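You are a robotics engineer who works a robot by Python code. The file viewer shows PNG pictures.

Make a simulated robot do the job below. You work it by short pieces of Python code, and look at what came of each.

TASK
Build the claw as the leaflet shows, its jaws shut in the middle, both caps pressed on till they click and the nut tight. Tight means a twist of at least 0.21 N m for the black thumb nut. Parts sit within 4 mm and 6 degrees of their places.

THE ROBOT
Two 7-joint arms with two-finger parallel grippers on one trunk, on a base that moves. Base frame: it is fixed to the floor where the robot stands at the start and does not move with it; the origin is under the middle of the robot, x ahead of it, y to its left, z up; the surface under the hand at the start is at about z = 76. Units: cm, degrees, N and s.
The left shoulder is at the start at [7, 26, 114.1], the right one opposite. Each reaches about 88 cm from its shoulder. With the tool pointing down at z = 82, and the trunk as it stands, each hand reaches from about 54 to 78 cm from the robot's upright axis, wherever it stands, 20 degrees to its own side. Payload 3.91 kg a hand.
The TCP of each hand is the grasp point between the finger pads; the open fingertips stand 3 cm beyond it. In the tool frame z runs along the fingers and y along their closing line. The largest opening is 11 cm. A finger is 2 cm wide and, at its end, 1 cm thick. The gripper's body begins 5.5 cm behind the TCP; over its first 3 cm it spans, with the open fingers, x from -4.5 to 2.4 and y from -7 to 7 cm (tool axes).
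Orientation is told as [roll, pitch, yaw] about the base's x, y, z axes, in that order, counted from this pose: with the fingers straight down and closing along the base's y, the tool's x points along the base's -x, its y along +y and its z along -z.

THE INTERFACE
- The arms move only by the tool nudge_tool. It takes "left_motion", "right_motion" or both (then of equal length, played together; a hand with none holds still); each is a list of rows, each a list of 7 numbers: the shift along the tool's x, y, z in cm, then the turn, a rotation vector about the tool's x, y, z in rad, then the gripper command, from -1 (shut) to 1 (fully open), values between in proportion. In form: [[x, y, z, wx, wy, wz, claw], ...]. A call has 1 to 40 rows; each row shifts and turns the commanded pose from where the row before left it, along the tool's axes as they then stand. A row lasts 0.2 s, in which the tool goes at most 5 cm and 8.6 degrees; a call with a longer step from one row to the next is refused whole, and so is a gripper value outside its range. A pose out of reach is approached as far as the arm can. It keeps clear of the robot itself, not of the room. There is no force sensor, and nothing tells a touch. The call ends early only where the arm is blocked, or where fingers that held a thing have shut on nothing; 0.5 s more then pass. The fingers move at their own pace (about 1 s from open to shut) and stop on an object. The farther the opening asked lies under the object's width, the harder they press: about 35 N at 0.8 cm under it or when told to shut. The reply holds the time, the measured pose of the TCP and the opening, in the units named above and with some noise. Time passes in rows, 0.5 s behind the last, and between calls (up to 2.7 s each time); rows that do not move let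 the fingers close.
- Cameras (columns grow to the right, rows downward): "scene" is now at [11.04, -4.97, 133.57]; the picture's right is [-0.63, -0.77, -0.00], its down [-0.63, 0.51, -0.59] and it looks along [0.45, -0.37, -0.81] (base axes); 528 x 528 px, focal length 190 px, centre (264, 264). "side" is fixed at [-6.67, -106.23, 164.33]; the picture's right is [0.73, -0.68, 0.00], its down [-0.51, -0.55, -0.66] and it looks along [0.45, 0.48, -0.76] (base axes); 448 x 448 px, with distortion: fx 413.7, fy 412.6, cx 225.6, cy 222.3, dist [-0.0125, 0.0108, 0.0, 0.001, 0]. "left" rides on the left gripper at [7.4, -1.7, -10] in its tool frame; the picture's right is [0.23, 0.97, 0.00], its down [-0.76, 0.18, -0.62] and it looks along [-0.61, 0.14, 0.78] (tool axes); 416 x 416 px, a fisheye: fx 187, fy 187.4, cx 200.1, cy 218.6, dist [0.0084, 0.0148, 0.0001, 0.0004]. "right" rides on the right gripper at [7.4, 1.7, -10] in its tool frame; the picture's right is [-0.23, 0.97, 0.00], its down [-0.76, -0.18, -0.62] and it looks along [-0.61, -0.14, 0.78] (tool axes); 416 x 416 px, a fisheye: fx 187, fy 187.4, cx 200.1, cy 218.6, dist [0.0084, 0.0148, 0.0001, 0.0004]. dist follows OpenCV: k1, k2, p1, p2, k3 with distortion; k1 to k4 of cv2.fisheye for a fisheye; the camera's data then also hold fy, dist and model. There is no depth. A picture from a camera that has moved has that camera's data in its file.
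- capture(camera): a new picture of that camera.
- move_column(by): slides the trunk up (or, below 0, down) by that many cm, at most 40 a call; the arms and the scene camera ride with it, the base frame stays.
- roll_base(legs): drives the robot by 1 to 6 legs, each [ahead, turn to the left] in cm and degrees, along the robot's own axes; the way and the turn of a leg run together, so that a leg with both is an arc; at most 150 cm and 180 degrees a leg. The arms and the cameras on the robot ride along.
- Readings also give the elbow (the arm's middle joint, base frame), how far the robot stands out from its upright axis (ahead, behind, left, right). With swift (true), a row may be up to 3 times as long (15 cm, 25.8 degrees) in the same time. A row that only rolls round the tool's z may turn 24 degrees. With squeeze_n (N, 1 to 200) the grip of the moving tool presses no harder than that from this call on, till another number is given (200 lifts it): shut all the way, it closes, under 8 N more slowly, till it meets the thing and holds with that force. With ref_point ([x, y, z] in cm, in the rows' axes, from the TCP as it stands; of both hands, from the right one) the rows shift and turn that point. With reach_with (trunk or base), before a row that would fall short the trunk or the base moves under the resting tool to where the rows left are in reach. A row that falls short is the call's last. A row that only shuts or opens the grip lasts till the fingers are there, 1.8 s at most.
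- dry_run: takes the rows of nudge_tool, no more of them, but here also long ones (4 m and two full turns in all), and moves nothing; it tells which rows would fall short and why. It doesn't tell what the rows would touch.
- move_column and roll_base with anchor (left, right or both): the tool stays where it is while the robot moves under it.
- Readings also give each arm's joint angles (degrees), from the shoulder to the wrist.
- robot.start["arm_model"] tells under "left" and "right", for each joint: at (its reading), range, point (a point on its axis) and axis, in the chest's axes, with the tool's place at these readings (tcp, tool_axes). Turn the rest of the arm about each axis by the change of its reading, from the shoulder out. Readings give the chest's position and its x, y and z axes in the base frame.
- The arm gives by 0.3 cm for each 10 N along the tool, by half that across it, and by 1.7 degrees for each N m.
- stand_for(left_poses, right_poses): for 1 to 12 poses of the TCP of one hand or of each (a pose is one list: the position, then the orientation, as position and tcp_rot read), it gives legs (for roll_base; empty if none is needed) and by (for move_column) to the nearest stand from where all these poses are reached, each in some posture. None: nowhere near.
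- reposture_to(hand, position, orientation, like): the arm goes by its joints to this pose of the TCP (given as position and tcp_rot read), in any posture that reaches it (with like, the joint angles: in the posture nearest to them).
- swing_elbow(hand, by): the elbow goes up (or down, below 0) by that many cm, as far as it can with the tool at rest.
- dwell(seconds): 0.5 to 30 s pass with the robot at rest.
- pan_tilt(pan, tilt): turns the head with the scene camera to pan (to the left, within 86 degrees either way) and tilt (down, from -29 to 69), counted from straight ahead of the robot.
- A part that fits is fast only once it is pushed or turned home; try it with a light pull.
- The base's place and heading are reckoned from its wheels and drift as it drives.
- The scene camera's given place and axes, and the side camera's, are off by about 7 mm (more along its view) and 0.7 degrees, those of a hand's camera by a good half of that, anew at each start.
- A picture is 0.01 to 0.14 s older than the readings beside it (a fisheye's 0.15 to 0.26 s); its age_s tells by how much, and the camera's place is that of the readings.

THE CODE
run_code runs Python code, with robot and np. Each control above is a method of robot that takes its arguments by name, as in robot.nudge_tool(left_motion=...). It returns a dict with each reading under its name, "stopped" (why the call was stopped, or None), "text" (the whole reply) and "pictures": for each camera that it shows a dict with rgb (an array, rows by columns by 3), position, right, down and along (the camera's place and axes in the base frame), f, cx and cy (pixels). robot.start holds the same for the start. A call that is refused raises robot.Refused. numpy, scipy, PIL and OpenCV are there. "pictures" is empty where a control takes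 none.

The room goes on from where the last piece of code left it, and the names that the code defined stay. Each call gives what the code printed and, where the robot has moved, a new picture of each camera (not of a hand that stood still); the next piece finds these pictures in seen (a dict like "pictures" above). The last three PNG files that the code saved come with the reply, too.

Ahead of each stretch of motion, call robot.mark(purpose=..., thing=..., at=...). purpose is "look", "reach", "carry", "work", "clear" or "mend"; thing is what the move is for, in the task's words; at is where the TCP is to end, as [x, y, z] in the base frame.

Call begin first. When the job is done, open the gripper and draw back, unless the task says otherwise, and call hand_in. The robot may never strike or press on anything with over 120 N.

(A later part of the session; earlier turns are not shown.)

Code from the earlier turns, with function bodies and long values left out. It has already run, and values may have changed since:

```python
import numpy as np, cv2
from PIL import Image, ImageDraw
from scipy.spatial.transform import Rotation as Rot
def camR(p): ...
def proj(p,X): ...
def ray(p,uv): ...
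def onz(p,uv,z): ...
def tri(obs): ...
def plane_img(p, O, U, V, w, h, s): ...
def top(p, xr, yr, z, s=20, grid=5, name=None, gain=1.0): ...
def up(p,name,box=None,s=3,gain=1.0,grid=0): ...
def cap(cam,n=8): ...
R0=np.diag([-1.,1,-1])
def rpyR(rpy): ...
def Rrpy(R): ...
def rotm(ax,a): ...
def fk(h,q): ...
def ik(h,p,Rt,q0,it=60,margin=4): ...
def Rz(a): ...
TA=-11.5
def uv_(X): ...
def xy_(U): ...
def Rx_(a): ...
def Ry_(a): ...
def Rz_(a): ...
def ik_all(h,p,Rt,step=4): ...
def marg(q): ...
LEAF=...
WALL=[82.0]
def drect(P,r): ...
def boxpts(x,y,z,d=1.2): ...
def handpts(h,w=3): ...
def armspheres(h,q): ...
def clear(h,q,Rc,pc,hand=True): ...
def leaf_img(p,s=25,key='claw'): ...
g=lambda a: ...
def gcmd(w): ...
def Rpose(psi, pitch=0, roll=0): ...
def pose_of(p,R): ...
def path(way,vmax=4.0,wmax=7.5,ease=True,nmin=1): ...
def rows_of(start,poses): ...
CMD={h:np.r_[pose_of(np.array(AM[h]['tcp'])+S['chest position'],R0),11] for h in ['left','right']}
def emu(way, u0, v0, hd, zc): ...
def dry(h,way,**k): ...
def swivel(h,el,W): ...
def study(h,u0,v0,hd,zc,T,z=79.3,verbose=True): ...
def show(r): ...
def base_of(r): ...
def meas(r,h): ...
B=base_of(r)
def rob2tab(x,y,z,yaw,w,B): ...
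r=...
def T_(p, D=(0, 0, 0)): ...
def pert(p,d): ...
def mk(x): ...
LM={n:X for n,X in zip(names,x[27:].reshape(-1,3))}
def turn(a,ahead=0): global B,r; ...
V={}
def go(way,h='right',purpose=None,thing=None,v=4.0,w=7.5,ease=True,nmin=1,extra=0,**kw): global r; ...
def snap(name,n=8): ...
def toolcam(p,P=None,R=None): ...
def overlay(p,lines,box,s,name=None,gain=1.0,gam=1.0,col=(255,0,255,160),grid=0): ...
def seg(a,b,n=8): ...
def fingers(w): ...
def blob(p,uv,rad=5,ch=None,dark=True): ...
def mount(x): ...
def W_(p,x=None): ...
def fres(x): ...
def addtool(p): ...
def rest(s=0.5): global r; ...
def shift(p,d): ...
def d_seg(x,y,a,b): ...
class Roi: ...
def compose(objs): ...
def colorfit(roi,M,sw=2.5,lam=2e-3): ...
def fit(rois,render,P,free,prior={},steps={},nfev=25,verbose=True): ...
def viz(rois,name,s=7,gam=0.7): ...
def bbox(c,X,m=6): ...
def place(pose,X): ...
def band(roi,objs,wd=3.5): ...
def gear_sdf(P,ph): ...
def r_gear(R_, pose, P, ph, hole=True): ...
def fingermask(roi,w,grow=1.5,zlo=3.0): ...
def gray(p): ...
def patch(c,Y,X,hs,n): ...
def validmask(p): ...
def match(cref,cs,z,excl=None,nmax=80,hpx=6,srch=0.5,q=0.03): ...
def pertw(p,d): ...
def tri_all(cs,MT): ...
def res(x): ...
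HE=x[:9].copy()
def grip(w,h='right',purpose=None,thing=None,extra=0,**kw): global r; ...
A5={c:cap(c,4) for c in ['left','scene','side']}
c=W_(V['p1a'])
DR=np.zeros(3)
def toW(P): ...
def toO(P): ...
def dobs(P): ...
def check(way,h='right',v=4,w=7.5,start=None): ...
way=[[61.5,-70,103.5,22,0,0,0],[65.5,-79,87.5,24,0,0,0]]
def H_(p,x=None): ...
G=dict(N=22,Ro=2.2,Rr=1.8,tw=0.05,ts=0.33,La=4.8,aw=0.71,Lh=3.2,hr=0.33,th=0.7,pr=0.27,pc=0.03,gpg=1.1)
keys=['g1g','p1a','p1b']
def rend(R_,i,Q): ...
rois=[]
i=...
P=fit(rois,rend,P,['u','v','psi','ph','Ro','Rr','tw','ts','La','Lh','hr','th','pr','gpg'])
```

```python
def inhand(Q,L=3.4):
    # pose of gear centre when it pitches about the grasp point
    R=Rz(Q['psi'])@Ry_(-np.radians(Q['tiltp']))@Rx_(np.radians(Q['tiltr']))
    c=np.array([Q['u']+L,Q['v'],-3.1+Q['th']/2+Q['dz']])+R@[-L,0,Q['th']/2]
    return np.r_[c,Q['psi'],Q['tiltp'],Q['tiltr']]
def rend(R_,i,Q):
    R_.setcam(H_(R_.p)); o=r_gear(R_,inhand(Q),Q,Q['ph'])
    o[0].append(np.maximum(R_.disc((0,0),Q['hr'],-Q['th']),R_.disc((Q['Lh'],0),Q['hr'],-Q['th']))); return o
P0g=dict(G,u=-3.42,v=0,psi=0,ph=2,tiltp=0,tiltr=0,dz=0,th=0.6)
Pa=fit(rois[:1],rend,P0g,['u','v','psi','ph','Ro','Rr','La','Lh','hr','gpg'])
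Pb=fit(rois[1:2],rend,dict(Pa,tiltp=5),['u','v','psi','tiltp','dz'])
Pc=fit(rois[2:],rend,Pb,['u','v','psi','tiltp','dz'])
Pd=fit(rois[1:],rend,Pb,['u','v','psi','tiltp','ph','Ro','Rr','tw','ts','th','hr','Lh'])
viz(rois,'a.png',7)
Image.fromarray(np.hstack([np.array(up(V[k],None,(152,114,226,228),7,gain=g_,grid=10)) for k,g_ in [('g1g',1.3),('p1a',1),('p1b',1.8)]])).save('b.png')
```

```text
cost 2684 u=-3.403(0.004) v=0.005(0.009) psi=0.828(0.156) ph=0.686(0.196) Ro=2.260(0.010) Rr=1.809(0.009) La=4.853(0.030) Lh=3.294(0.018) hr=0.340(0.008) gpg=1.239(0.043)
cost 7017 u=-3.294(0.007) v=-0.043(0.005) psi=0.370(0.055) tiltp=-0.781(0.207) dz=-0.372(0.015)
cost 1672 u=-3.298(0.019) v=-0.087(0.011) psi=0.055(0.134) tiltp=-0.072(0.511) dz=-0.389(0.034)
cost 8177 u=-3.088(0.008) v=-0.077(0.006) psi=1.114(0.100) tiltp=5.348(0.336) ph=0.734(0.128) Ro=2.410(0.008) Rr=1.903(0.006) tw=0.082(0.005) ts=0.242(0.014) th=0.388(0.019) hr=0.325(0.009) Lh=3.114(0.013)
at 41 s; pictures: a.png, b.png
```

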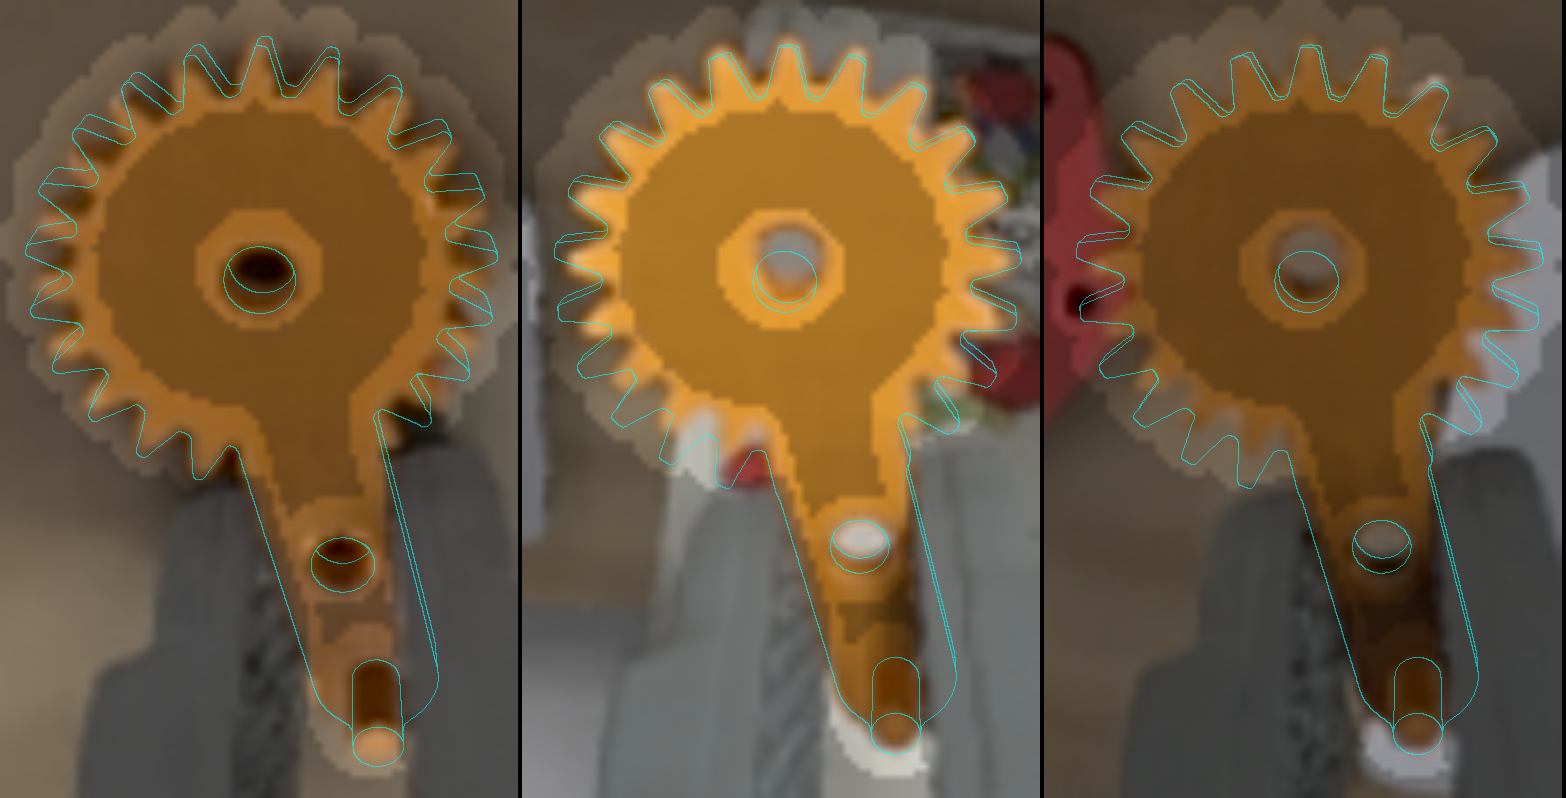

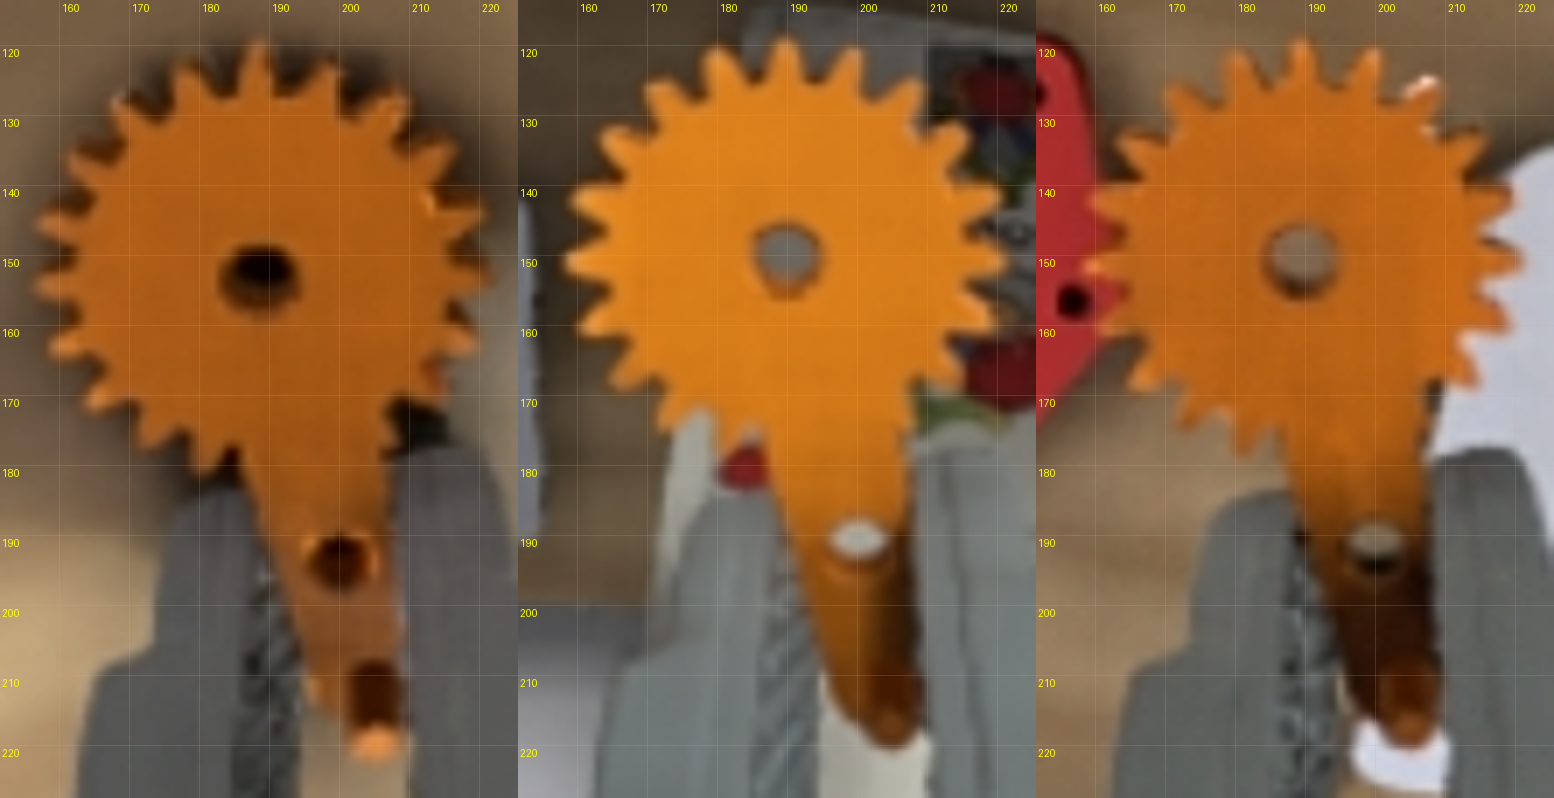

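```python
lib8=r'''
def matte(p,kind):
    a=p['rgbf'].astype(float); R_,G_,B_=a[...,0],a[...,1],a[...,2]; s=R_+G_+B_+12
    if kind=='orange': return np.clip(((R_-B_)/s-0.26)/0.2,0,1)*np.clip(((G_-B_)/s-0.05)/0.06,0,1)
    if kind=='blue': return np.clip(((B_-R_)/s-0.08)/0.25,0,1)
    if kind=='green': return np.clip(((G_-0.6*R_-0.4*B_)/s-0.04)/0.12,0,1)
    if kind=='red': return np.clip(((R_+0.6*B_-1.6*G_)/s-0.15)/0.2,0,1)
def colorfit(roi,M,sw=None,lam=2e-3):
    K=M.shape[-1]; h,w=M.shape[:2]; sw=sw or getattr(roi,'sw',2.0)
    Mw=M*roi.w[...,None]
    g=np.linalg.solve(np.einsum('hwi,hwj->ij',Mw,M)+1e-3*np.eye(K),np.einsum('hwi,hwc->ic',Mw,roi.I))
    m=roi.w>0.01
    def bl(a): return cv2.GaussianBlur(a.reshape(h,w,-1),(0,0),sw).reshape(a.shape)[m]
    C=np.linalg.solve(bl(Mw[...,:,None]*M[...,None,:])+lam*np.eye(K),bl(Mw[...,:,None]*roi.I[...,None,:])+lam*g)
    J=roi.I.copy(); e=np.einsum('nk,nkc->nc',M[m],C)-roi.I[m]
    c=getattr(roi,'rob',12.0); J[m]+=e/(1+(e*e).sum(-1,keepdims=True)/c**2)**0.25
    return J
'''
open('lib8.py','w').write(lib8); exec(lib8)
def rend(R_,i,Q):
    R_.setcam(H_(R_.p)); o=r_gear(R_,inhand(Q),Q,Q['ph']); S_,T,H=o[0]
    thru=H*np.maximum(R_.disc((0,0),Q['hr'],-Q['th']),R_.disc((Q['Lh'],0),Q['hr'],-Q['th']))
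    if R_.mode=='top': return [[T*(1-H)],o[1]]
    return [[np.maximum(S_*(1-thru),o[1][0])]]
rois=[]
Pi=dict(P0g,Ro=2.22,Rr=1.82,u=-3.45)
for k,md,tp,dz in [('g1g','top',0,0),('p1a','sil',8,-0.15),('p1b','sil',8,-0.15)]:
    R_=Roi(V[k],(152,114,226,228)); R_.mode=md; R_.w=band(R_,rend(R_,i,dict(Pi,tiltp=tp,dz=dz)),3)*fingermask(R_,1.3)
    if md=='sil':
        R_.I=R_.I*[0.25,3,3]; R_.sig=0.9
    rois.append(R_)
Pa=fit(rois[:1],rend,Pi,['u','v','psi','ph','Ro','Rr','tw','ts','La','Lh','hr','gpg','pr'])
Pb=fit(rois[1:2],rend,dict(Pa,tiltp=8,dz=-0.15),['u','v','psi','tiltp','dz'])
Pc=fit(rois[2:],rend,Pb,['u','v','psi','tiltp','dz'])
Pd=fit(rois[1:],rend,Pb,['u','v','psi','tiltp','dz','th','hr'])
viz(rois,'a.png',7); print(inhand(Pa),inhand(Pb),inhand(Pc),inhand(Pd))
```

```text
cost 1410 u=-3.385(0.006) v=0.008(0.011) psi=0.997(0.211) ph=0.540(0.294) Ro=2.217(0.017) Rr=1.817(0.012) tw=0.132(0.015) ts=0.082(0.059) La=4.830(0.041) Lh=3.279(0.023) hr=0.352(0.009) gpg=1.239(0.050) pr=0.264(0.021)
cost 2725 u=-3.347(0.010) v=0.008(0.009) psi=1.094(0.122) tiltp=9.242(0.721) dz=-0.256(0.036)
cost 844 u=-3.395(0.025) v=0.026(0.019) psi=1.684(0.272) tiltp=14.213(1.696) dz=-0.070(0.079)
cost 3297 u=-3.380(0.010) v=0.004(0.008) psi=0.517(0.092) tiltp=3.315(0.595) dz=0.201(0.056) th=0.011(0.053) hr=0.398(0.008)
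[-3.38 -0.05 -2.5   1.    0.    0.  ] [-3.35 -0.06 -3.31  1.09  9.24  0.  ] [-3.36 -0.07 -3.41  1.68 14.21  0.  ] [-3.37 -0.03 -3.08  0.52  3.31  0.  ]
at 41 s; pictures: a.png
```

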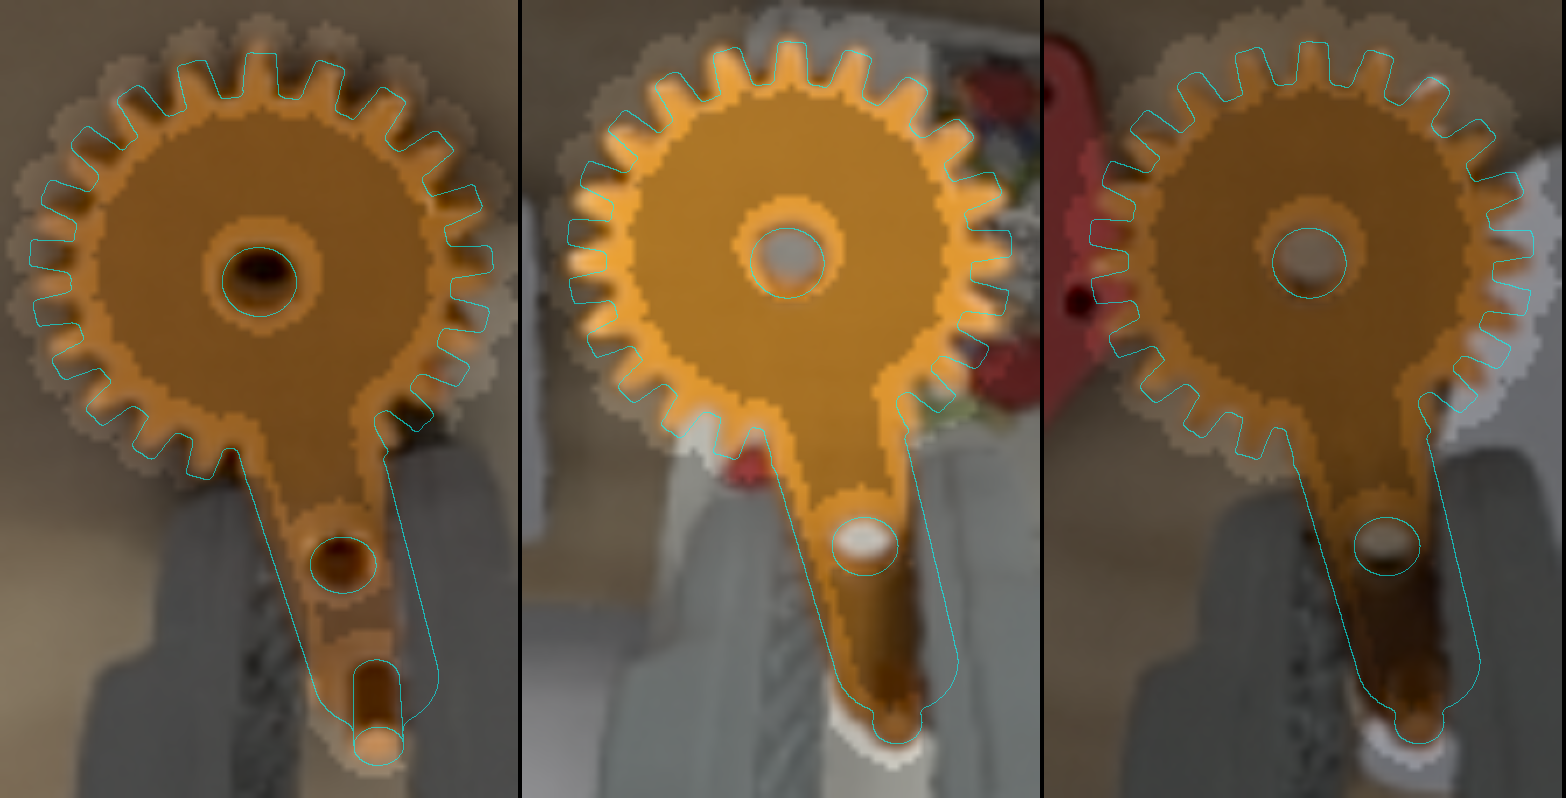

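```python
rois=[]
Pi=dict(P0g,N=20,Ro=2.22,Rr=1.8,u=-3.45,ph=3)
for k,md,tp,dz in [('g1g','top',0,0),('p1a','sil',7,-0.15),('p1b','sil',7,-0.15)]:
    R_=Roi(V[k],(152,114,226,228)); R_.mode=md; R_.w=band(R_,rend(R_,i,dict(Pi,tiltp=tp,dz=dz)),3)*fingermask(R_,1.3)
    if md=='sil':
        R_.I=R_.I*[0.5,2,2]; R_.sig=0.8
    rois.append(R_)
Pa=fit(rois[:1],rend,Pi,['u','v','psi','ph','Ro','Rr','tw','ts','La','Lh','hr','gpg','pr'])
Pb=fit(rois[1:2],rend,dict(Pa,tiltp=7,dz=-0.15),['u','v','psi','tiltp','dz'])
Pc=fit(rois[2:],rend,Pb,['u','v','psi','tiltp','dz'])
Pd=fit(rois[1:],rend,Pb,['u','v','psi','tiltp','dz','th','hr','tw','ts','ph'])
viz(rois,'a.png',7); print(inhand(Pa),inhand(Pb),inhand(Pc),inhand(Pd))
```

```text
cost 663 u=-3.395(0.005) v=0.005(0.011) psi=0.566(0.199) ph=4.391(0.247) Ro=2.199(0.013) Rr=1.796(0.009) tw=0.070(0.010) ts=0.293(0.038) La=4.840(0.040) Lh=3.284(0.023) hr=0.345(0.009) gpg=1.229(0.049) pr=0.261(0.021)
cost 738 u=-3.360(0.008) v=0.002(0.007) psi=0.369(0.085) tiltp=7.520(0.464) dz=-0.238(0.029)
cost 281 u=-3.334(0.019) v=-0.010(0.014) psi=0.410(0.199) tiltp=8.179(0.977) dz=-0.257(0.055)
cost 1008 u=-3.355(0.009) v=0.011(0.009) psi=0.590(0.157) tiltp=7.707(0.438) dz=-0.251(0.049) th=0.618(0.049) hr=0.374(0.010) tw=0.071(0.006) ts=0.289(0.023) ph=4.123(0.175)
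[-3.39 -0.03 -2.5   0.57  0.    0.  ] [-3.37 -0.02 -3.19  0.37  7.52  0.  ] [-3.34 -0.03 -3.24  0.41  8.18  0.  ] [-3.37 -0.02 -3.19  0.59  7.71  0.  ]
at 41 s; pictures: a.png
```

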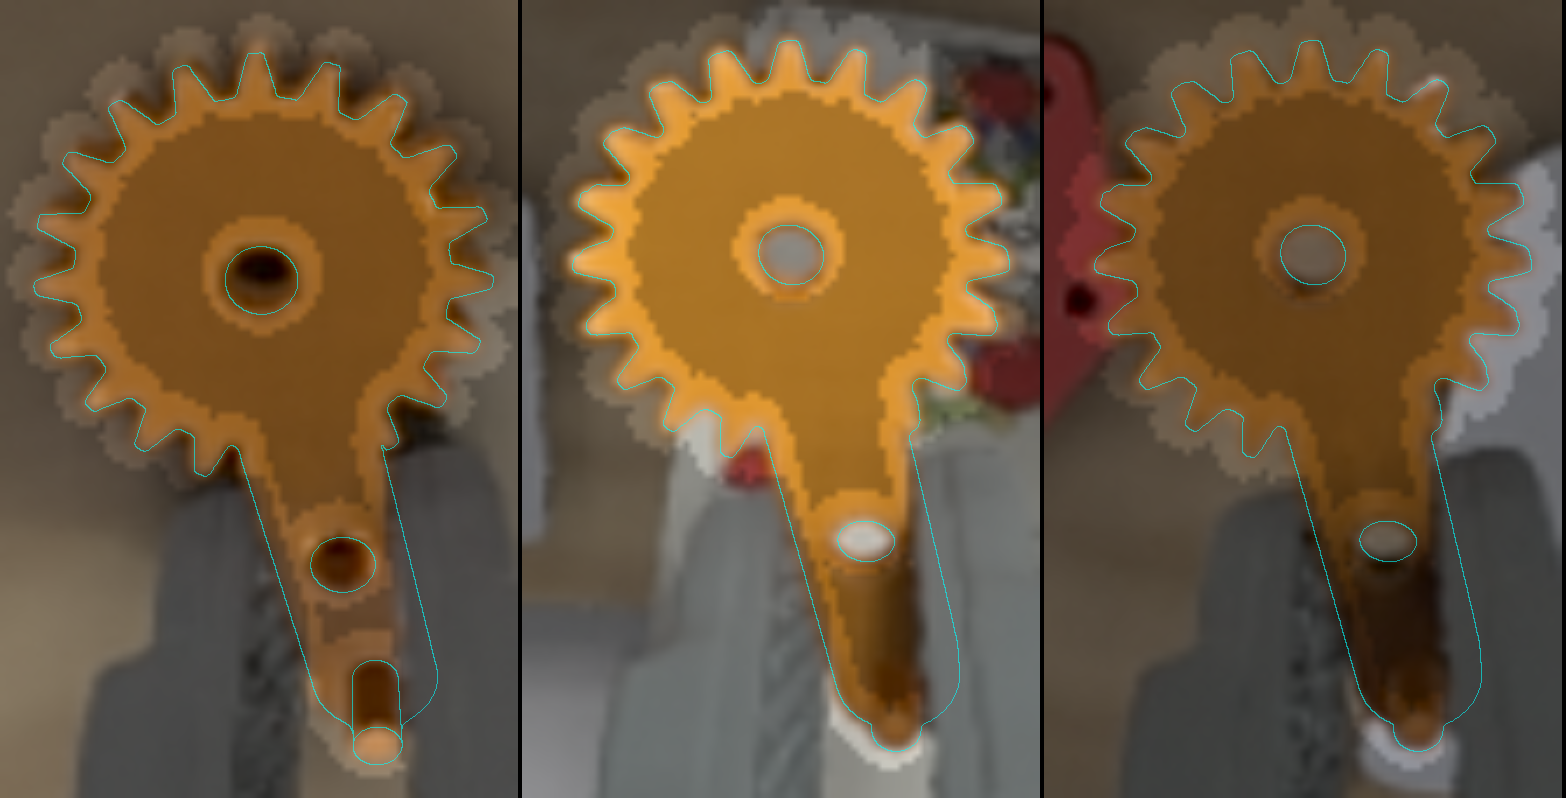

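```python
G=dict(N=20,Ro=2.2,Rr=1.796,tw=0.07,ts=0.29,La=4.8,aw=0.71,Lh=3.22,hr=0.35,th=0.6,pr=0.26,pc=0.03,gpg=1.2)
GH=inhand(Pd)
lib9=r'''
def d_rbox(x,y,x0,x1,hw,rc):
    qx=np.abs(x-(x0+x1)/2)-((x1-x0)/2-rc); qy=np.abs(y)-(hw-rc)
    return np.hypot(np.maximum(qx,0),np.maximum(qy,0))+np.minimum(np.maximum(qx,qy),0)-rc
def pinsxy(P): return dict(GL=(0,P['gy']),GR=(0,-P['gy']),LL=(P['lx'],P['ly']),LR=(P['lx'],-P['ly']),ST=(-P['sx'],0))
def d_poly(x,y,pts):
    n=len(pts); d=np.min([d_seg(x,y,pts[i],pts[(i+1)%n]) for i in range(n)],0)
    ins=np.all([(pts[(i+1)%n][0]-pts[i][0])*(y-pts[i][1])-(pts[(i+1)%n][1]-pts[i][1])*(x-pts[i][0])>0 for i in range(n)],0)
    return np.where(ins,-d,d)
def cover_sdf(P):
    q=pinsxy(P); pts=[q[k] for k in ['ST','GR','LR','LL','GL']]
    return lambda x,y:d_poly(x,y,pts)-P['cr']
def cover_holes(R_,P,z): return np.max([R_.disc(c,P['chs'] if k=='ST' else P['chr'],z) for k,c in pinsxy(P).items()],0)
def r_cover(R_,pose,P):
    R_.local(pose); S_,T=R_.prism(cover_sdf(P),-P['cth'],0,3); return [[S_,T,cover_holes(R_,P,0)]]
def r_plate(R_,pose,P):
    R_.local(pose); S_,T=R_.prism(lambda x,y:d_rbox(x,y,P['x0'],P['x1'],P['hw'],P['rc']),-P['pt'],0,2); return [[T]]
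def r_pins(R_,pose,P,which=('GL','GR','LL','LR','ST'),z0={}):
    R_.local(pose); q=pinsxy(P); o=[]; ks=[k for k in which if k!='ST']
    if ks: o.append([np.max([R_.cyl(q[k],P['pinr'],z0.get(k,0),P['pinh']) for k in ks],0),np.max([R_.disc(q[k],P['pinr']-P['pinc'],P['pinh']) for k in ks],0)])
    if 'ST' in which:
        if 'ST' not in z0: o.append([R_.cyl(q['ST'],P['bor'],0,P['boh']),R_.disc(q['ST'],P['bor'],P['boh'])])
        o.append([np.maximum(R_.cyl(q['ST'],P['str'],z0.get('ST',P['boh']),P['sth']-0.1),R_.disc(q['ST'],P['str']-P['stc'],P['sth'])),R_.disc(q['ST'],P['str']-P['stc'],P['sth'])])
    return o
def occl(R_,objs,grow=1.5):
    m=(np.max([o[0] for o in objs],0)>0.3).astype(np.uint8)
    return (cv2.distanceTransform(1-m,cv2.DIST_L2,3)>grow).astype(float)
'''
open('lib9.py','w').write(lib9); exec(lib9)
PL=dict(gy=2.03,lx=3.4,ly=0.92,sx=3.15,x0=-4.5,x1=8.8,hw=5.35,rc=1.0,pt=0.5,pinr=0.27,pinh=1.8,pinc=0.02,bor=0.65,boh=0.9,str=0.39,sth=2.8,stc=0.08,cr=0.8,chr=0.32,chs=0.43,cth=0.5)
keys=['p1b','p1a']
P=dict(PL,u=65.8,v=-86.05,psi=180,**{'d%d%d'%(i,j):0 for i in range(3) for j in range(3)})
def cam_i(R_,i,Q): R_.setcam(shift(W_(R_.p),np.array([Q['d%d%d'%(i,j)] for j in range(3)])))
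def rendc(R_,i,Q): cam_i(R_,i,Q); return r_cover(R_,(Q['u'],Q['v'],76+Q['cth'],Q['psi']),Q)
def heldmask(R_):
    R_.setcam(H_(R_.p)); return occl(R_,r_gear(R_,GH,G,4.5),2)*fingermask(R_,1.3,2)
rois=[]
for i,k in enumerate(keys):
    R_=Roi(V[k],bbox(W_(V[k]),[[61,-82.5,76.3],[61,-89.5,76.3],[70,-82.5,76.3],[70,-89.5,76.3]],4)); R_.w=band(R_,rendc(R_,i,P))*heldmask(R_); rois.append(R_)
P=fit(rois,rendc,P,['u','v','psi','d10','d11'])
PCV=fit(rois,rendc,P,['u','v','psi','d10','d11','gy','lx','ly','sx','cr','chr','chs','cth']); viz(rois,'a.png',10)
P=dict(PCV,u=66.45,v=-72.35,psi=-1.3)
def rendp(R_,i,Q): 
    cam_i(R_,i,Q); ps=(Q['u'],Q['v'],76+Q['pt'],Q['psi']); return r_plate(R_,ps,Q)+r_pins(R_,ps,Q)
rois=[]
for i,k in enumerate(keys):
    R_=Roi(V[k],bbox(W_(V[k]),[[61.5,-66.5,76.3],[61.5,-78,76.3],[75.5,-66.5,76.3],[75.5,-78,76.3]],4)); R_.w=band(R_,rendp(R_,i,P))*heldmask(R_); rois.append(R_)
P=fit(rois,rendp,P,['u','v','psi','d10','d11','x0','x1','hw'])
P=fit(rois,rendp,P,['u','v','psi','d10','d11','x0','x1','hw','rc','pt','pinh','pinr','boh','bor','sth','str']); viz(rois,'b.png',9); PP1=P
```

```text
cost 160 u=65.773(0.018) v=-86.064(0.019) psi=179.339(0.363) d10=-0.060(0.065) d11=0.069(0.046)
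cost 100 u=65.667(0.075) v=-85.986(0.051) psi=179.478(0.341) d10=-0.089(0.062) d11=0.017(0.070) gy=1.999(0.033) lx=3.365(0.048) ly=0.900(0.026) sx=3.107(0.054) cr=0.838(0.034) chr=0.284(0.019) chs=0.404(0.034) cth=0.802(0.179)
cost 895 u=66.424(0.017) v=-72.335(0.012) psi=-1.531(0.124) d10=-0.070(0.024) d11=0.165(0.023) x0=-4.474(0.019) x1=8.819(0.035) hw=5.326(0.013)
cost 802 u=66.347(0.043) v=-72.434(0.044) psi=-1.628(0.127) d10=-0.063(0.023) d11=-0.018(0.084) x0=-4.443(0.027) x1=8.741(0.053) hw=5.290(0.028) rc=1.062(0.059) pt=0.712(0.100) pinh=1.831(0.049) pinr=0.223(0.018) boh=0.841(0.170) bor=0.728(0.031) sth=2.807(0.075) str=0.361(0.032)
at 41 s; pictures: a.png, b.png
```

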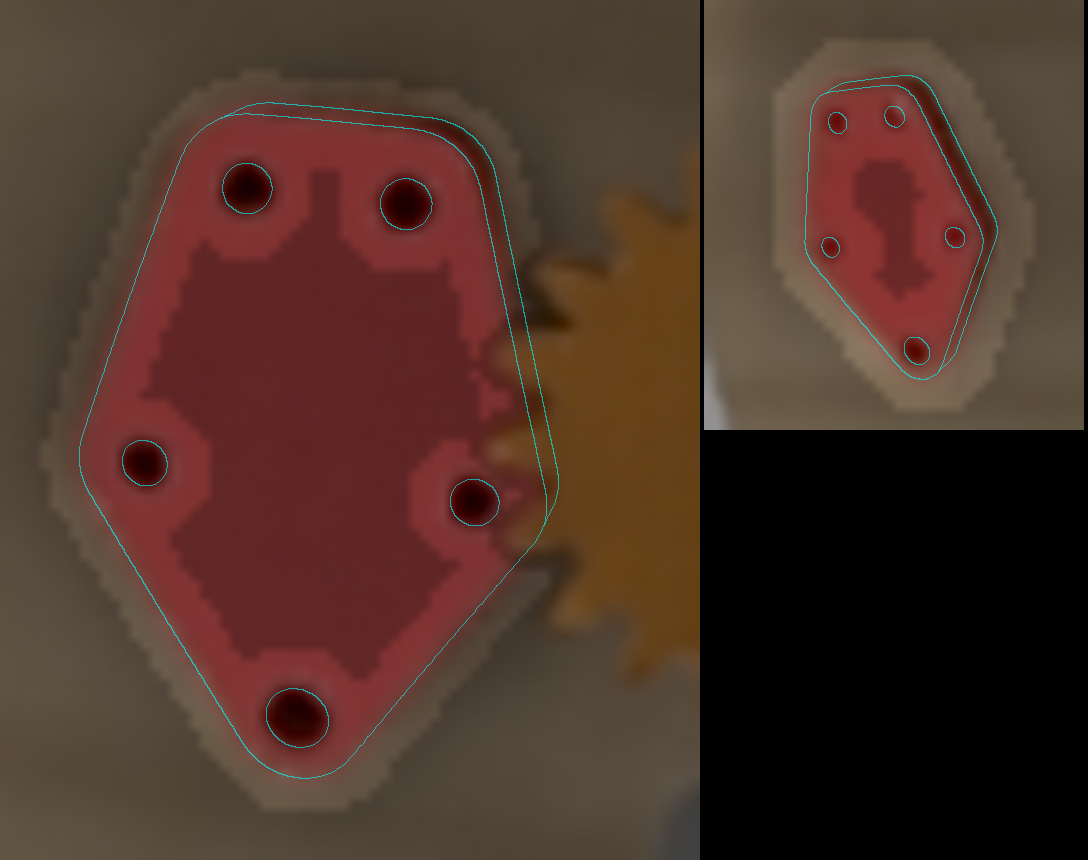

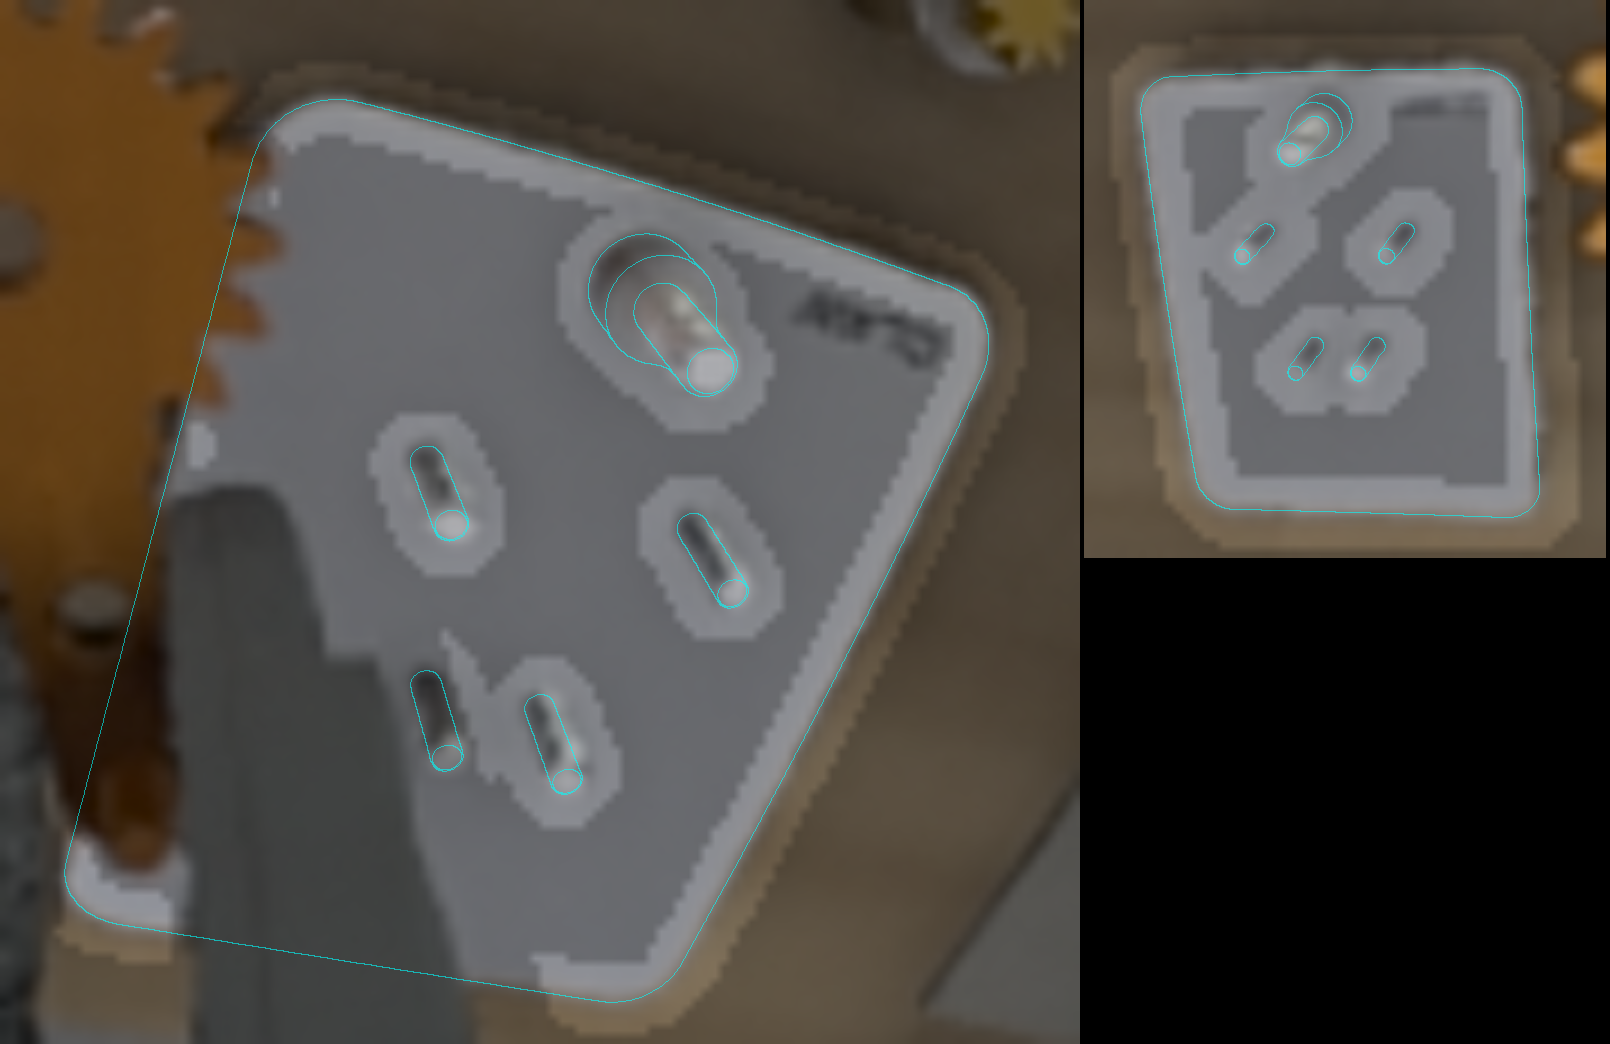

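```python
PL={k:PP1[k] for k in PL}; PL.update(pinr=0.25,pt=0.68)
def Rp(p): return Rz(p[3])@Ry_(-np.radians(p[4]))@Rx_(np.radians(p[5]))
def eul(R): e=Rot.from_matrix(R).as_euler('ZYX',degrees=True); return np.array([e[0],-e[1],e[2]])
def handpose(p): return np.r_[p['tp'],eul(p['tR']@R0.T)]
def hand_for(part,inh):
    R=Rp(part)@Rp(inh).T; return np.r_[np.array(part[:3])-R@inh[:3],eul(R)]
def part_at(hand,inh): R=Rp(hand); return np.r_[hand[:3]+R@inh[:3],eul(R@Rp(inh))]
def cmd_for(hand,p,w=None,rot=True):
    d=np.array(hand)-handpose(p); d[3]=(d[3]+180)%360-180
    return np.r_[p['cmd'][:6]+d,p['cmd'][6] if w is None else w]
def onplate(P,x,y,z,psi): return np.r_[place((P['u'],P['v'],P.get('z',76+P['pt']),P['psi']),[x,y,z]),P['psi']+psi,0,0]
tg=cmd_for(hand_for(onplate(PP1,0,2.0,1.83+0.6+0.9,25),GH),V['p1b']); print(tg)
way=[tg+[-0.8,-2,2.2,0,1.5,0,0],tg]
if check(way):
    go(way,purpose='carry',thing='orange gear arm',extra=3,v=2.5)
    p=snap('p1c',4); up(p,'a.png',None,3,gain=1.4)
```

```text
[ 70.3  -68.88  82.89  23.11  -7.55  -0.05   0.  ]
arm (np.float64(2.3), 'claw', [70.0, -69.0, 83.0]) hand (np.float64(2.5), 'wall', [70.0, -69.0, 83.0]) q [  85.   34. -123.   61.  -63.   15.  104.] (4, 'every row is in reach')
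10 rows; stopped None t 43.1 cmd [ 70.3  -68.88  82.89  23.11  -7.55  -0.05   0.  ] err [-0.27 -0.06 -0.21 -0.01  0.05  0.35] w 1.3 q [83.9, 33.9, -121.1, 60.2, -64.4, 13.9, 103.3] zc 125.93
p1c cam-derived err [-0.262, -0.156, -0.113, -0.097, 0.027, 0.265]
at 43 s; pictures: scene, right, side, a.png
```

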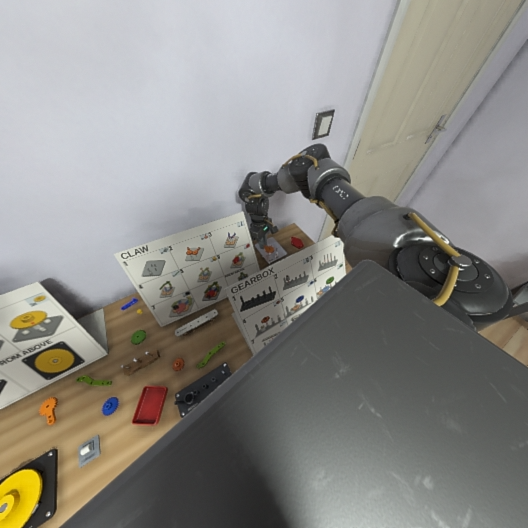

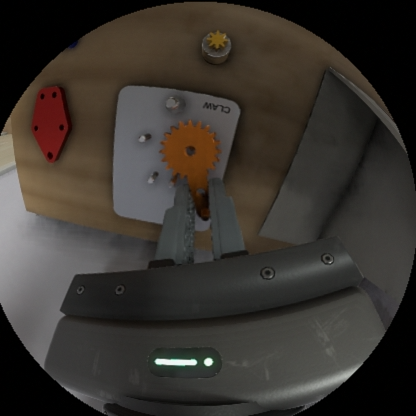

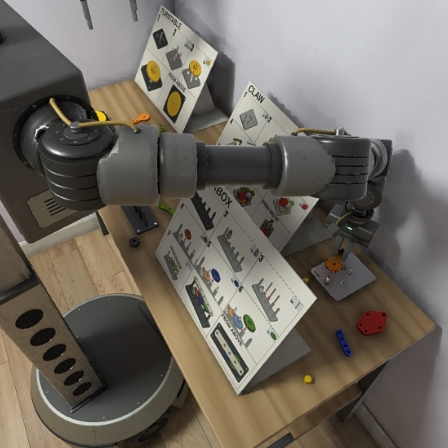

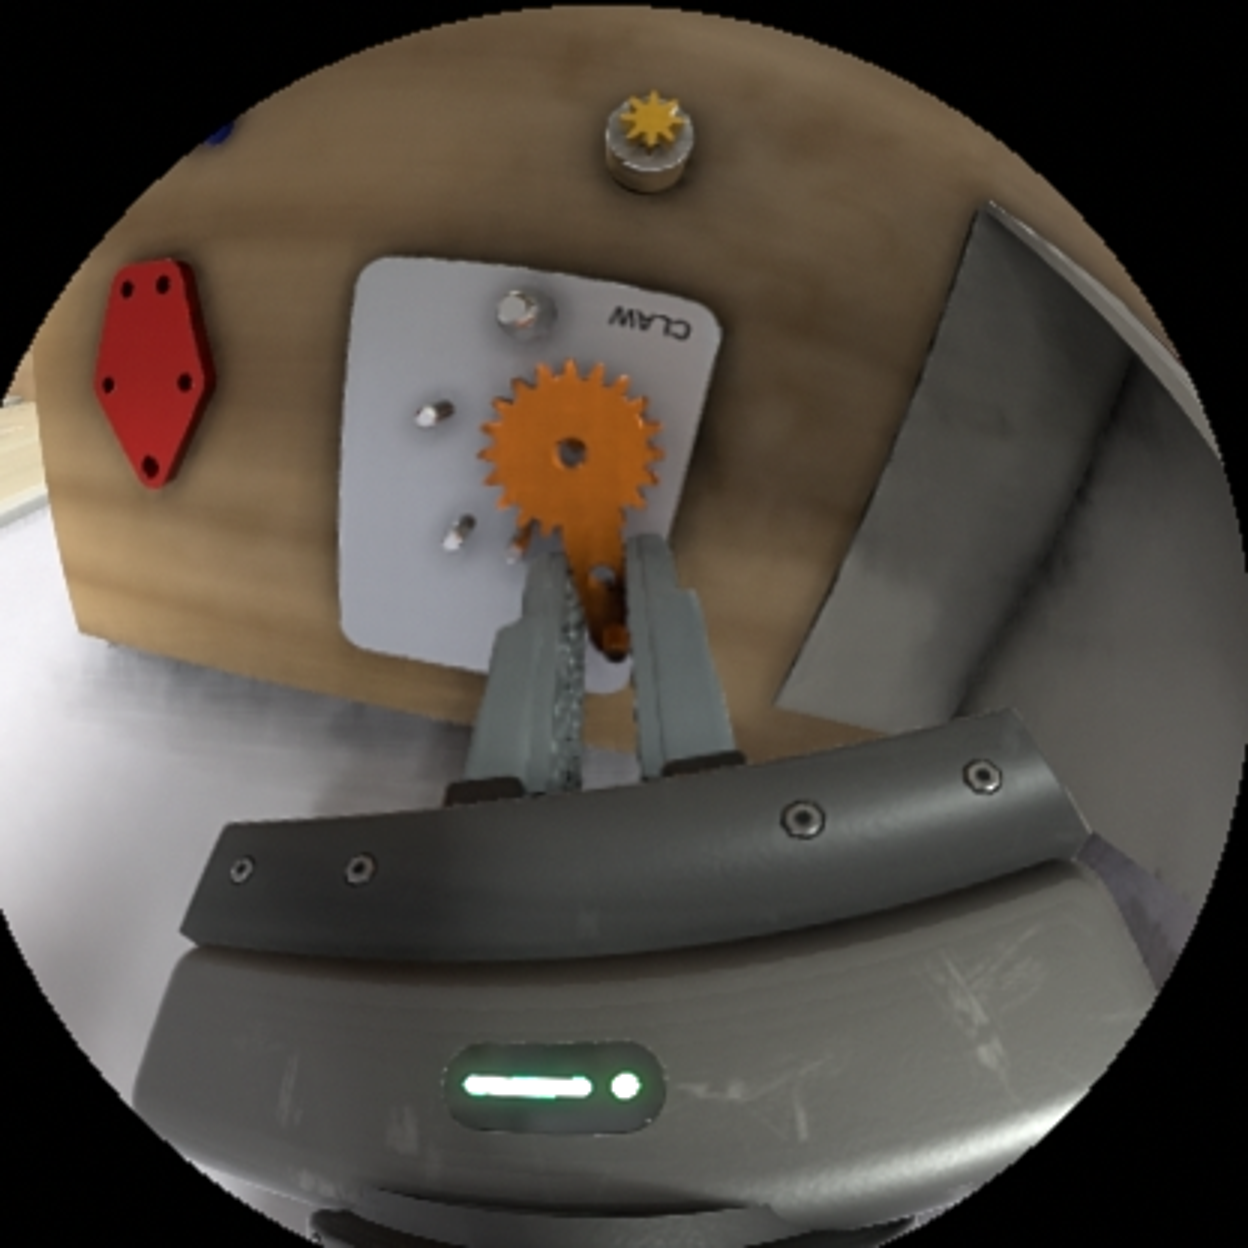

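```python
def rendg(R_,i,Q):
    R_.setcam(H_(R_.p)); o=r_gear(R_,inhand(Q),Q,Q['ph']); S_,T,H=o[0]
    thru=H*np.maximum(R_.disc((0,0),Q['hr'],-Q['th']),R_.disc((Q['Lh'],0),Q['hr'],-Q['th']))
    if R_.mode=='top': return [[T*(1-H)],o[1]]
    return [[np.maximum(S_*(1-thru),o[1][0])]]
def fit_gear_hand(p,P,mode='sil',free=['u','v','psi','tiltp','dz']):
    R_=Roi(p,(148,108,230,232)); R_.mode=mode; R_.w=band(R_,rendg(R_,0,P),3)*fingermask(R_,1.3)
    if mode=='sil': R_.I=R_.I*[0.5,2,2]; R_.sig=0.8
    return fit([R_],rendg,P,free),R_
PGH,Rg=fit_gear_hand(V['p1c'],dict(Pd,ph=4.5,psi=0.3)); print(GH,inhand(PGH)); GH=inhand(PGH)
keys=['p1c','p1b','p1a']; P=dict(PP1,**PL); P.update({'d%d%d'%(i,j):0 for i in range(3) for j in range(3)})
rois=[]
for i,k in enumerate(keys):
    R_=Roi(V[k],bbox(W_(V[k]),[[61.5,-66.5,76.3],[61.5,-78,76.3],[75.5,-66.5,76.3],[75.5,-78,76.3],[68,-78.3,76.3]],4)); R_.w=band(R_,rendp(R_,i,P),4)*heldmask(R_); rois.append(R_)
P=fit(rois,rendp,P,['u','v','psi','d10','d11','d20','d21'])
pri={'d12':(0,0.04),'d22':(0,0.1),'gy':(2.0,0.01),'lx':(3.38,0.02),'ly':(0.9,0.01),'sx':(3.11,0.02)}
P=fit(rois,rendp,P,['u','v','psi','d10','d11','d12','d20','d21','d22','x0','x1','hw','rc','pt','pinh','pinr','boh','bor','sth','str','stc','gy','lx','ly','sx'],prior=pri); viz(rois[:1],'b.png',8); PP2=P
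print('gear',part_at(handpose(V['p1c']),GH),'pin',onplate(P,0,P['gy'],P['pinh'],25))
up(V['p1c'],'a.png',(130,85,230,200),11,gain=1.5)
```

```text
cost 240 u=-3.314(0.017) v=-0.017(0.015) psi=0.377(0.188) tiltp=9.256(1.019) dz=-0.283(0.058)
[-3.37 -0.02 -3.19  0.59  7.71  0.  ] [-3.32 -0.04 -3.32  0.38  9.26  0.  ]
cost 1850 u=66.537(0.006) v=-72.537(0.006) psi=-1.644(0.076) d10=0.182(0.010) d11=-0.123(0.011) d20=0.115(0.022) d21=-0.109(0.021)
cost 1580 u=66.500(0.017) v=-72.516(0.012) psi=-1.588(0.076) d10=0.205(0.024) d11=-0.062(0.043) d12=0.033(0.029) d20=0.150(0.046) d21=-0.132(0.045) d22=0.000(0.087) x0=-4.398(0.022) x1=8.782(0.042) hw=5.282(0.022) rc=1.039(0.034) pt=0.798(0.068) pinh=1.808(0.041) pinr=0.256(0.011) boh=1.014(0.136) bor=0.731(0.022) sth=2.833(0.070) str=0.363(0.031) stc=0.076(0.044) gy=1.997(0.009) lx=3.384(0.016) ly=0.896(0.009) sx=3.109(0.017)
gear [ 66.62 -70.52  79.93  23.35   1.74   0.27] pin [ 66.56 -70.52  78.61  23.41   0.     0.  ]
at 43 s; pictures: b.png, a.png
```

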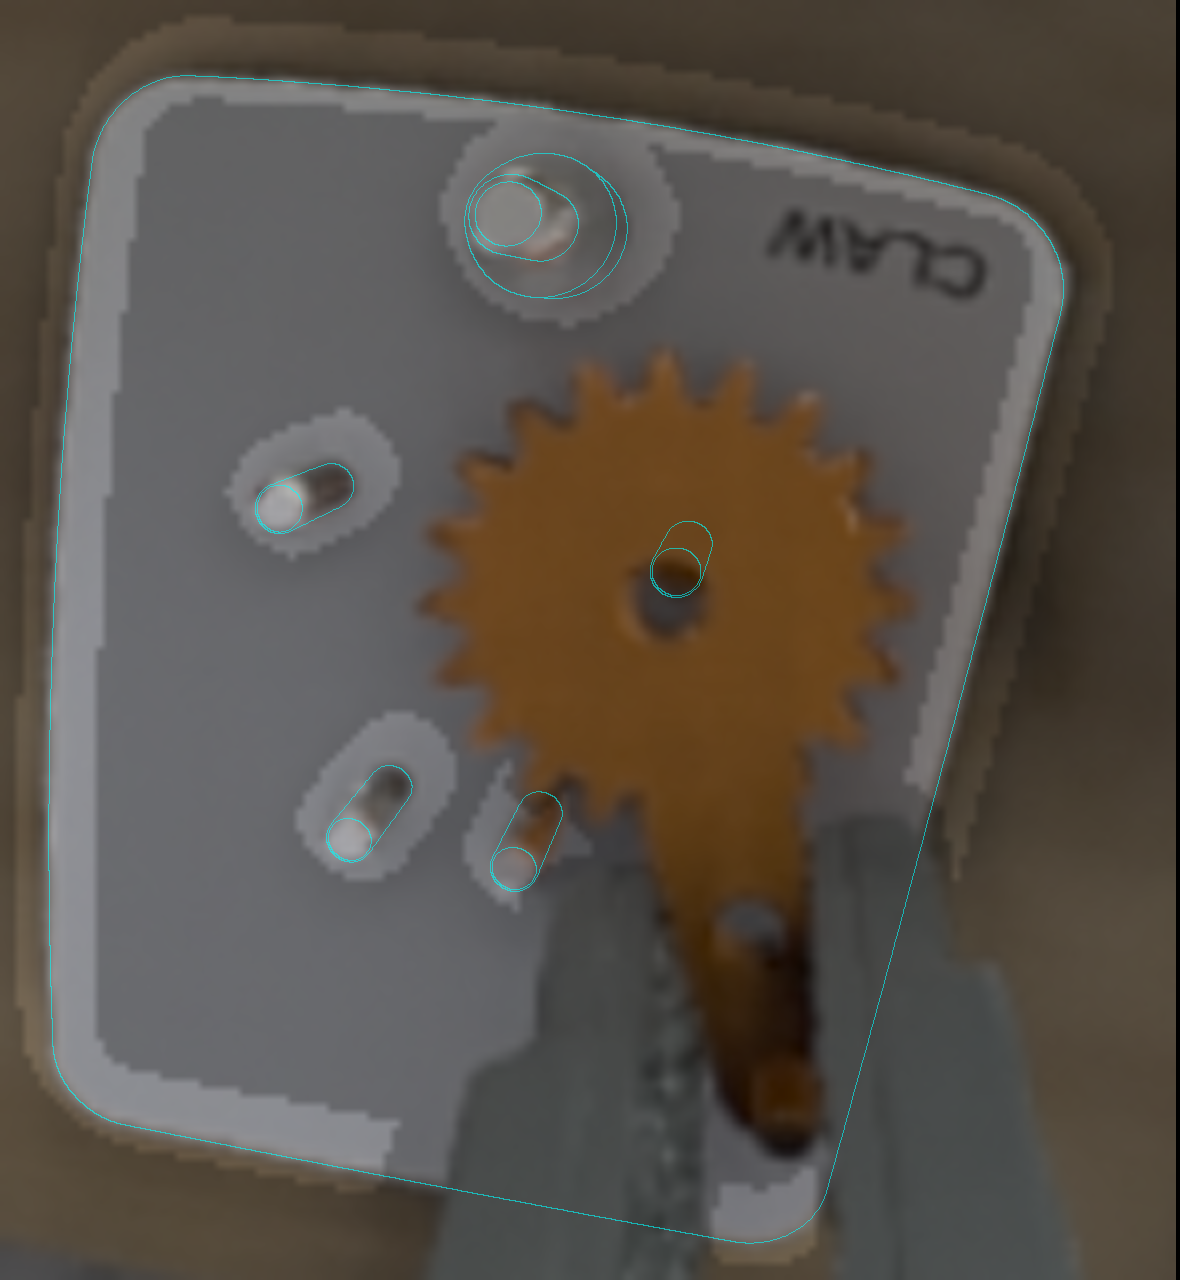

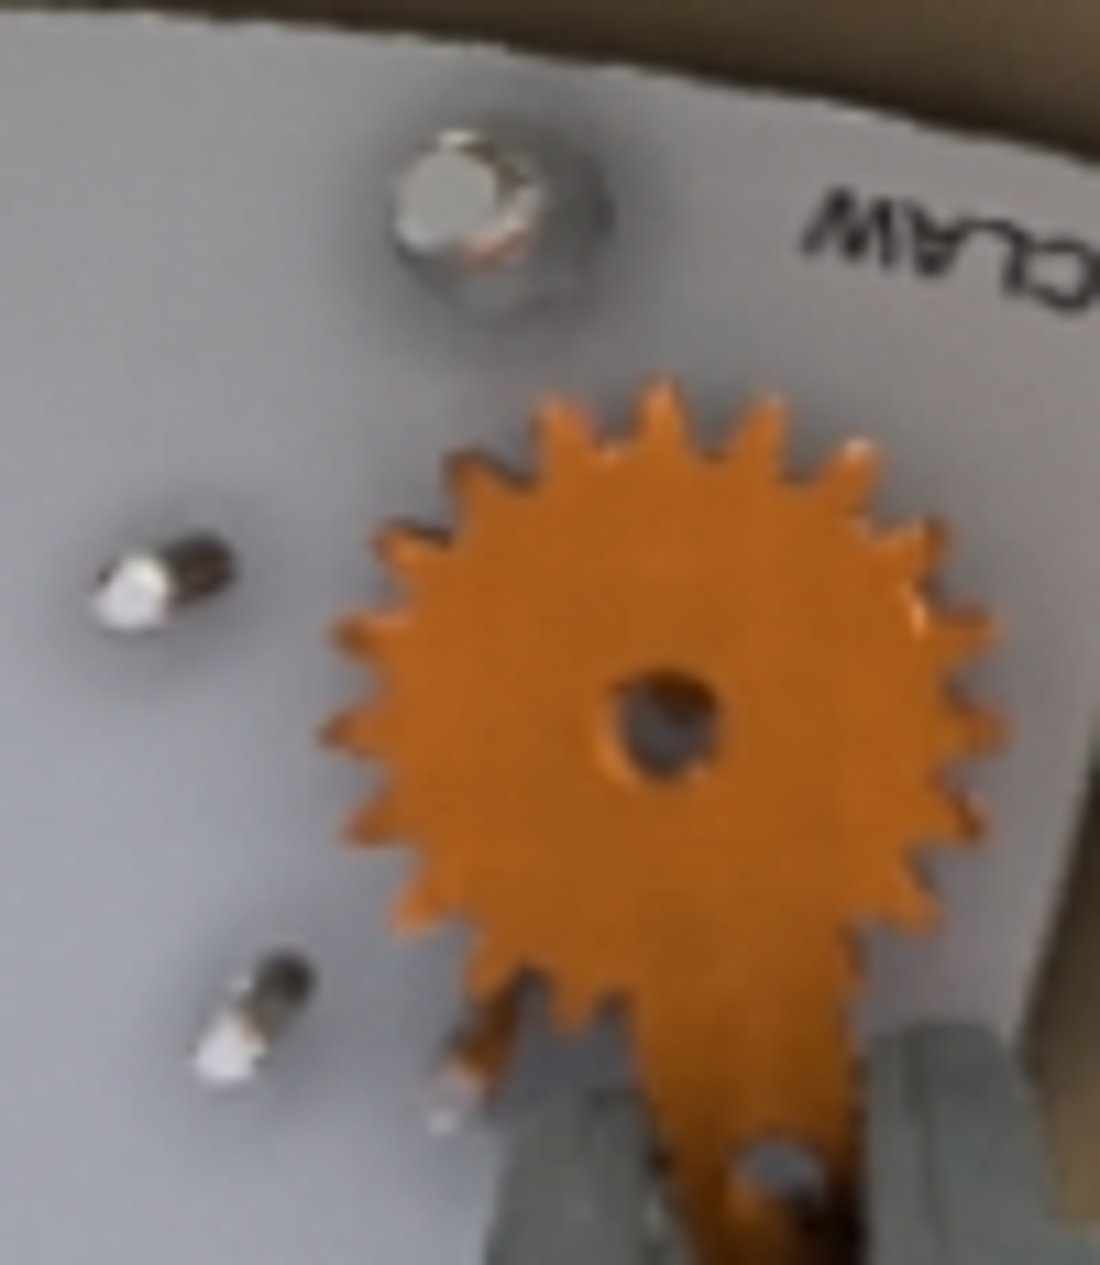

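```python
PL={k:PP2[k] for k in PL}
c0=CMD['right'].copy()
go([c0+[-0.07,0,-0.5,0,0,0,0],c0+[-0.07,0,-1.35,0,0,0,0]],purpose='carry',thing='orange gear arm',extra=2,v=0.5)
p=snap('p1d',4); up(p,'a.png',(130,85,240,230),9,gain=1.5)
PGH,Rg=fit_gear_hand(p,PGH); print(GH,inhand(PGH))
```

```text
6 rows; stopped None t 44.7 cmd [ 70.23 -68.88  81.54  23.11  -7.55  -0.05   0.  ] err [-0.21  0.06 -0.18 -0.01  0.05  0.25] w 1.3 q [82.2, 33.1, -121.2, 58.4, -63.3, 13.8, 102.7] zc 125.92
p1d cam-derived err [-0.044, -0.044, -0.169, -0.069, 0.074, 0.296]
cost 258 u=-3.308(0.018) v=-0.021(0.015) psi=0.379(0.187) tiltp=9.137(1.009) dz=-0.295(0.058)
[-3.32 -0.04 -3.32  0.38  9.26  0.  ] [-3.31 -0.04 -3.32  0.38  9.14  0.  ]
at 45 s; pictures: scene, right, side, a.png
```

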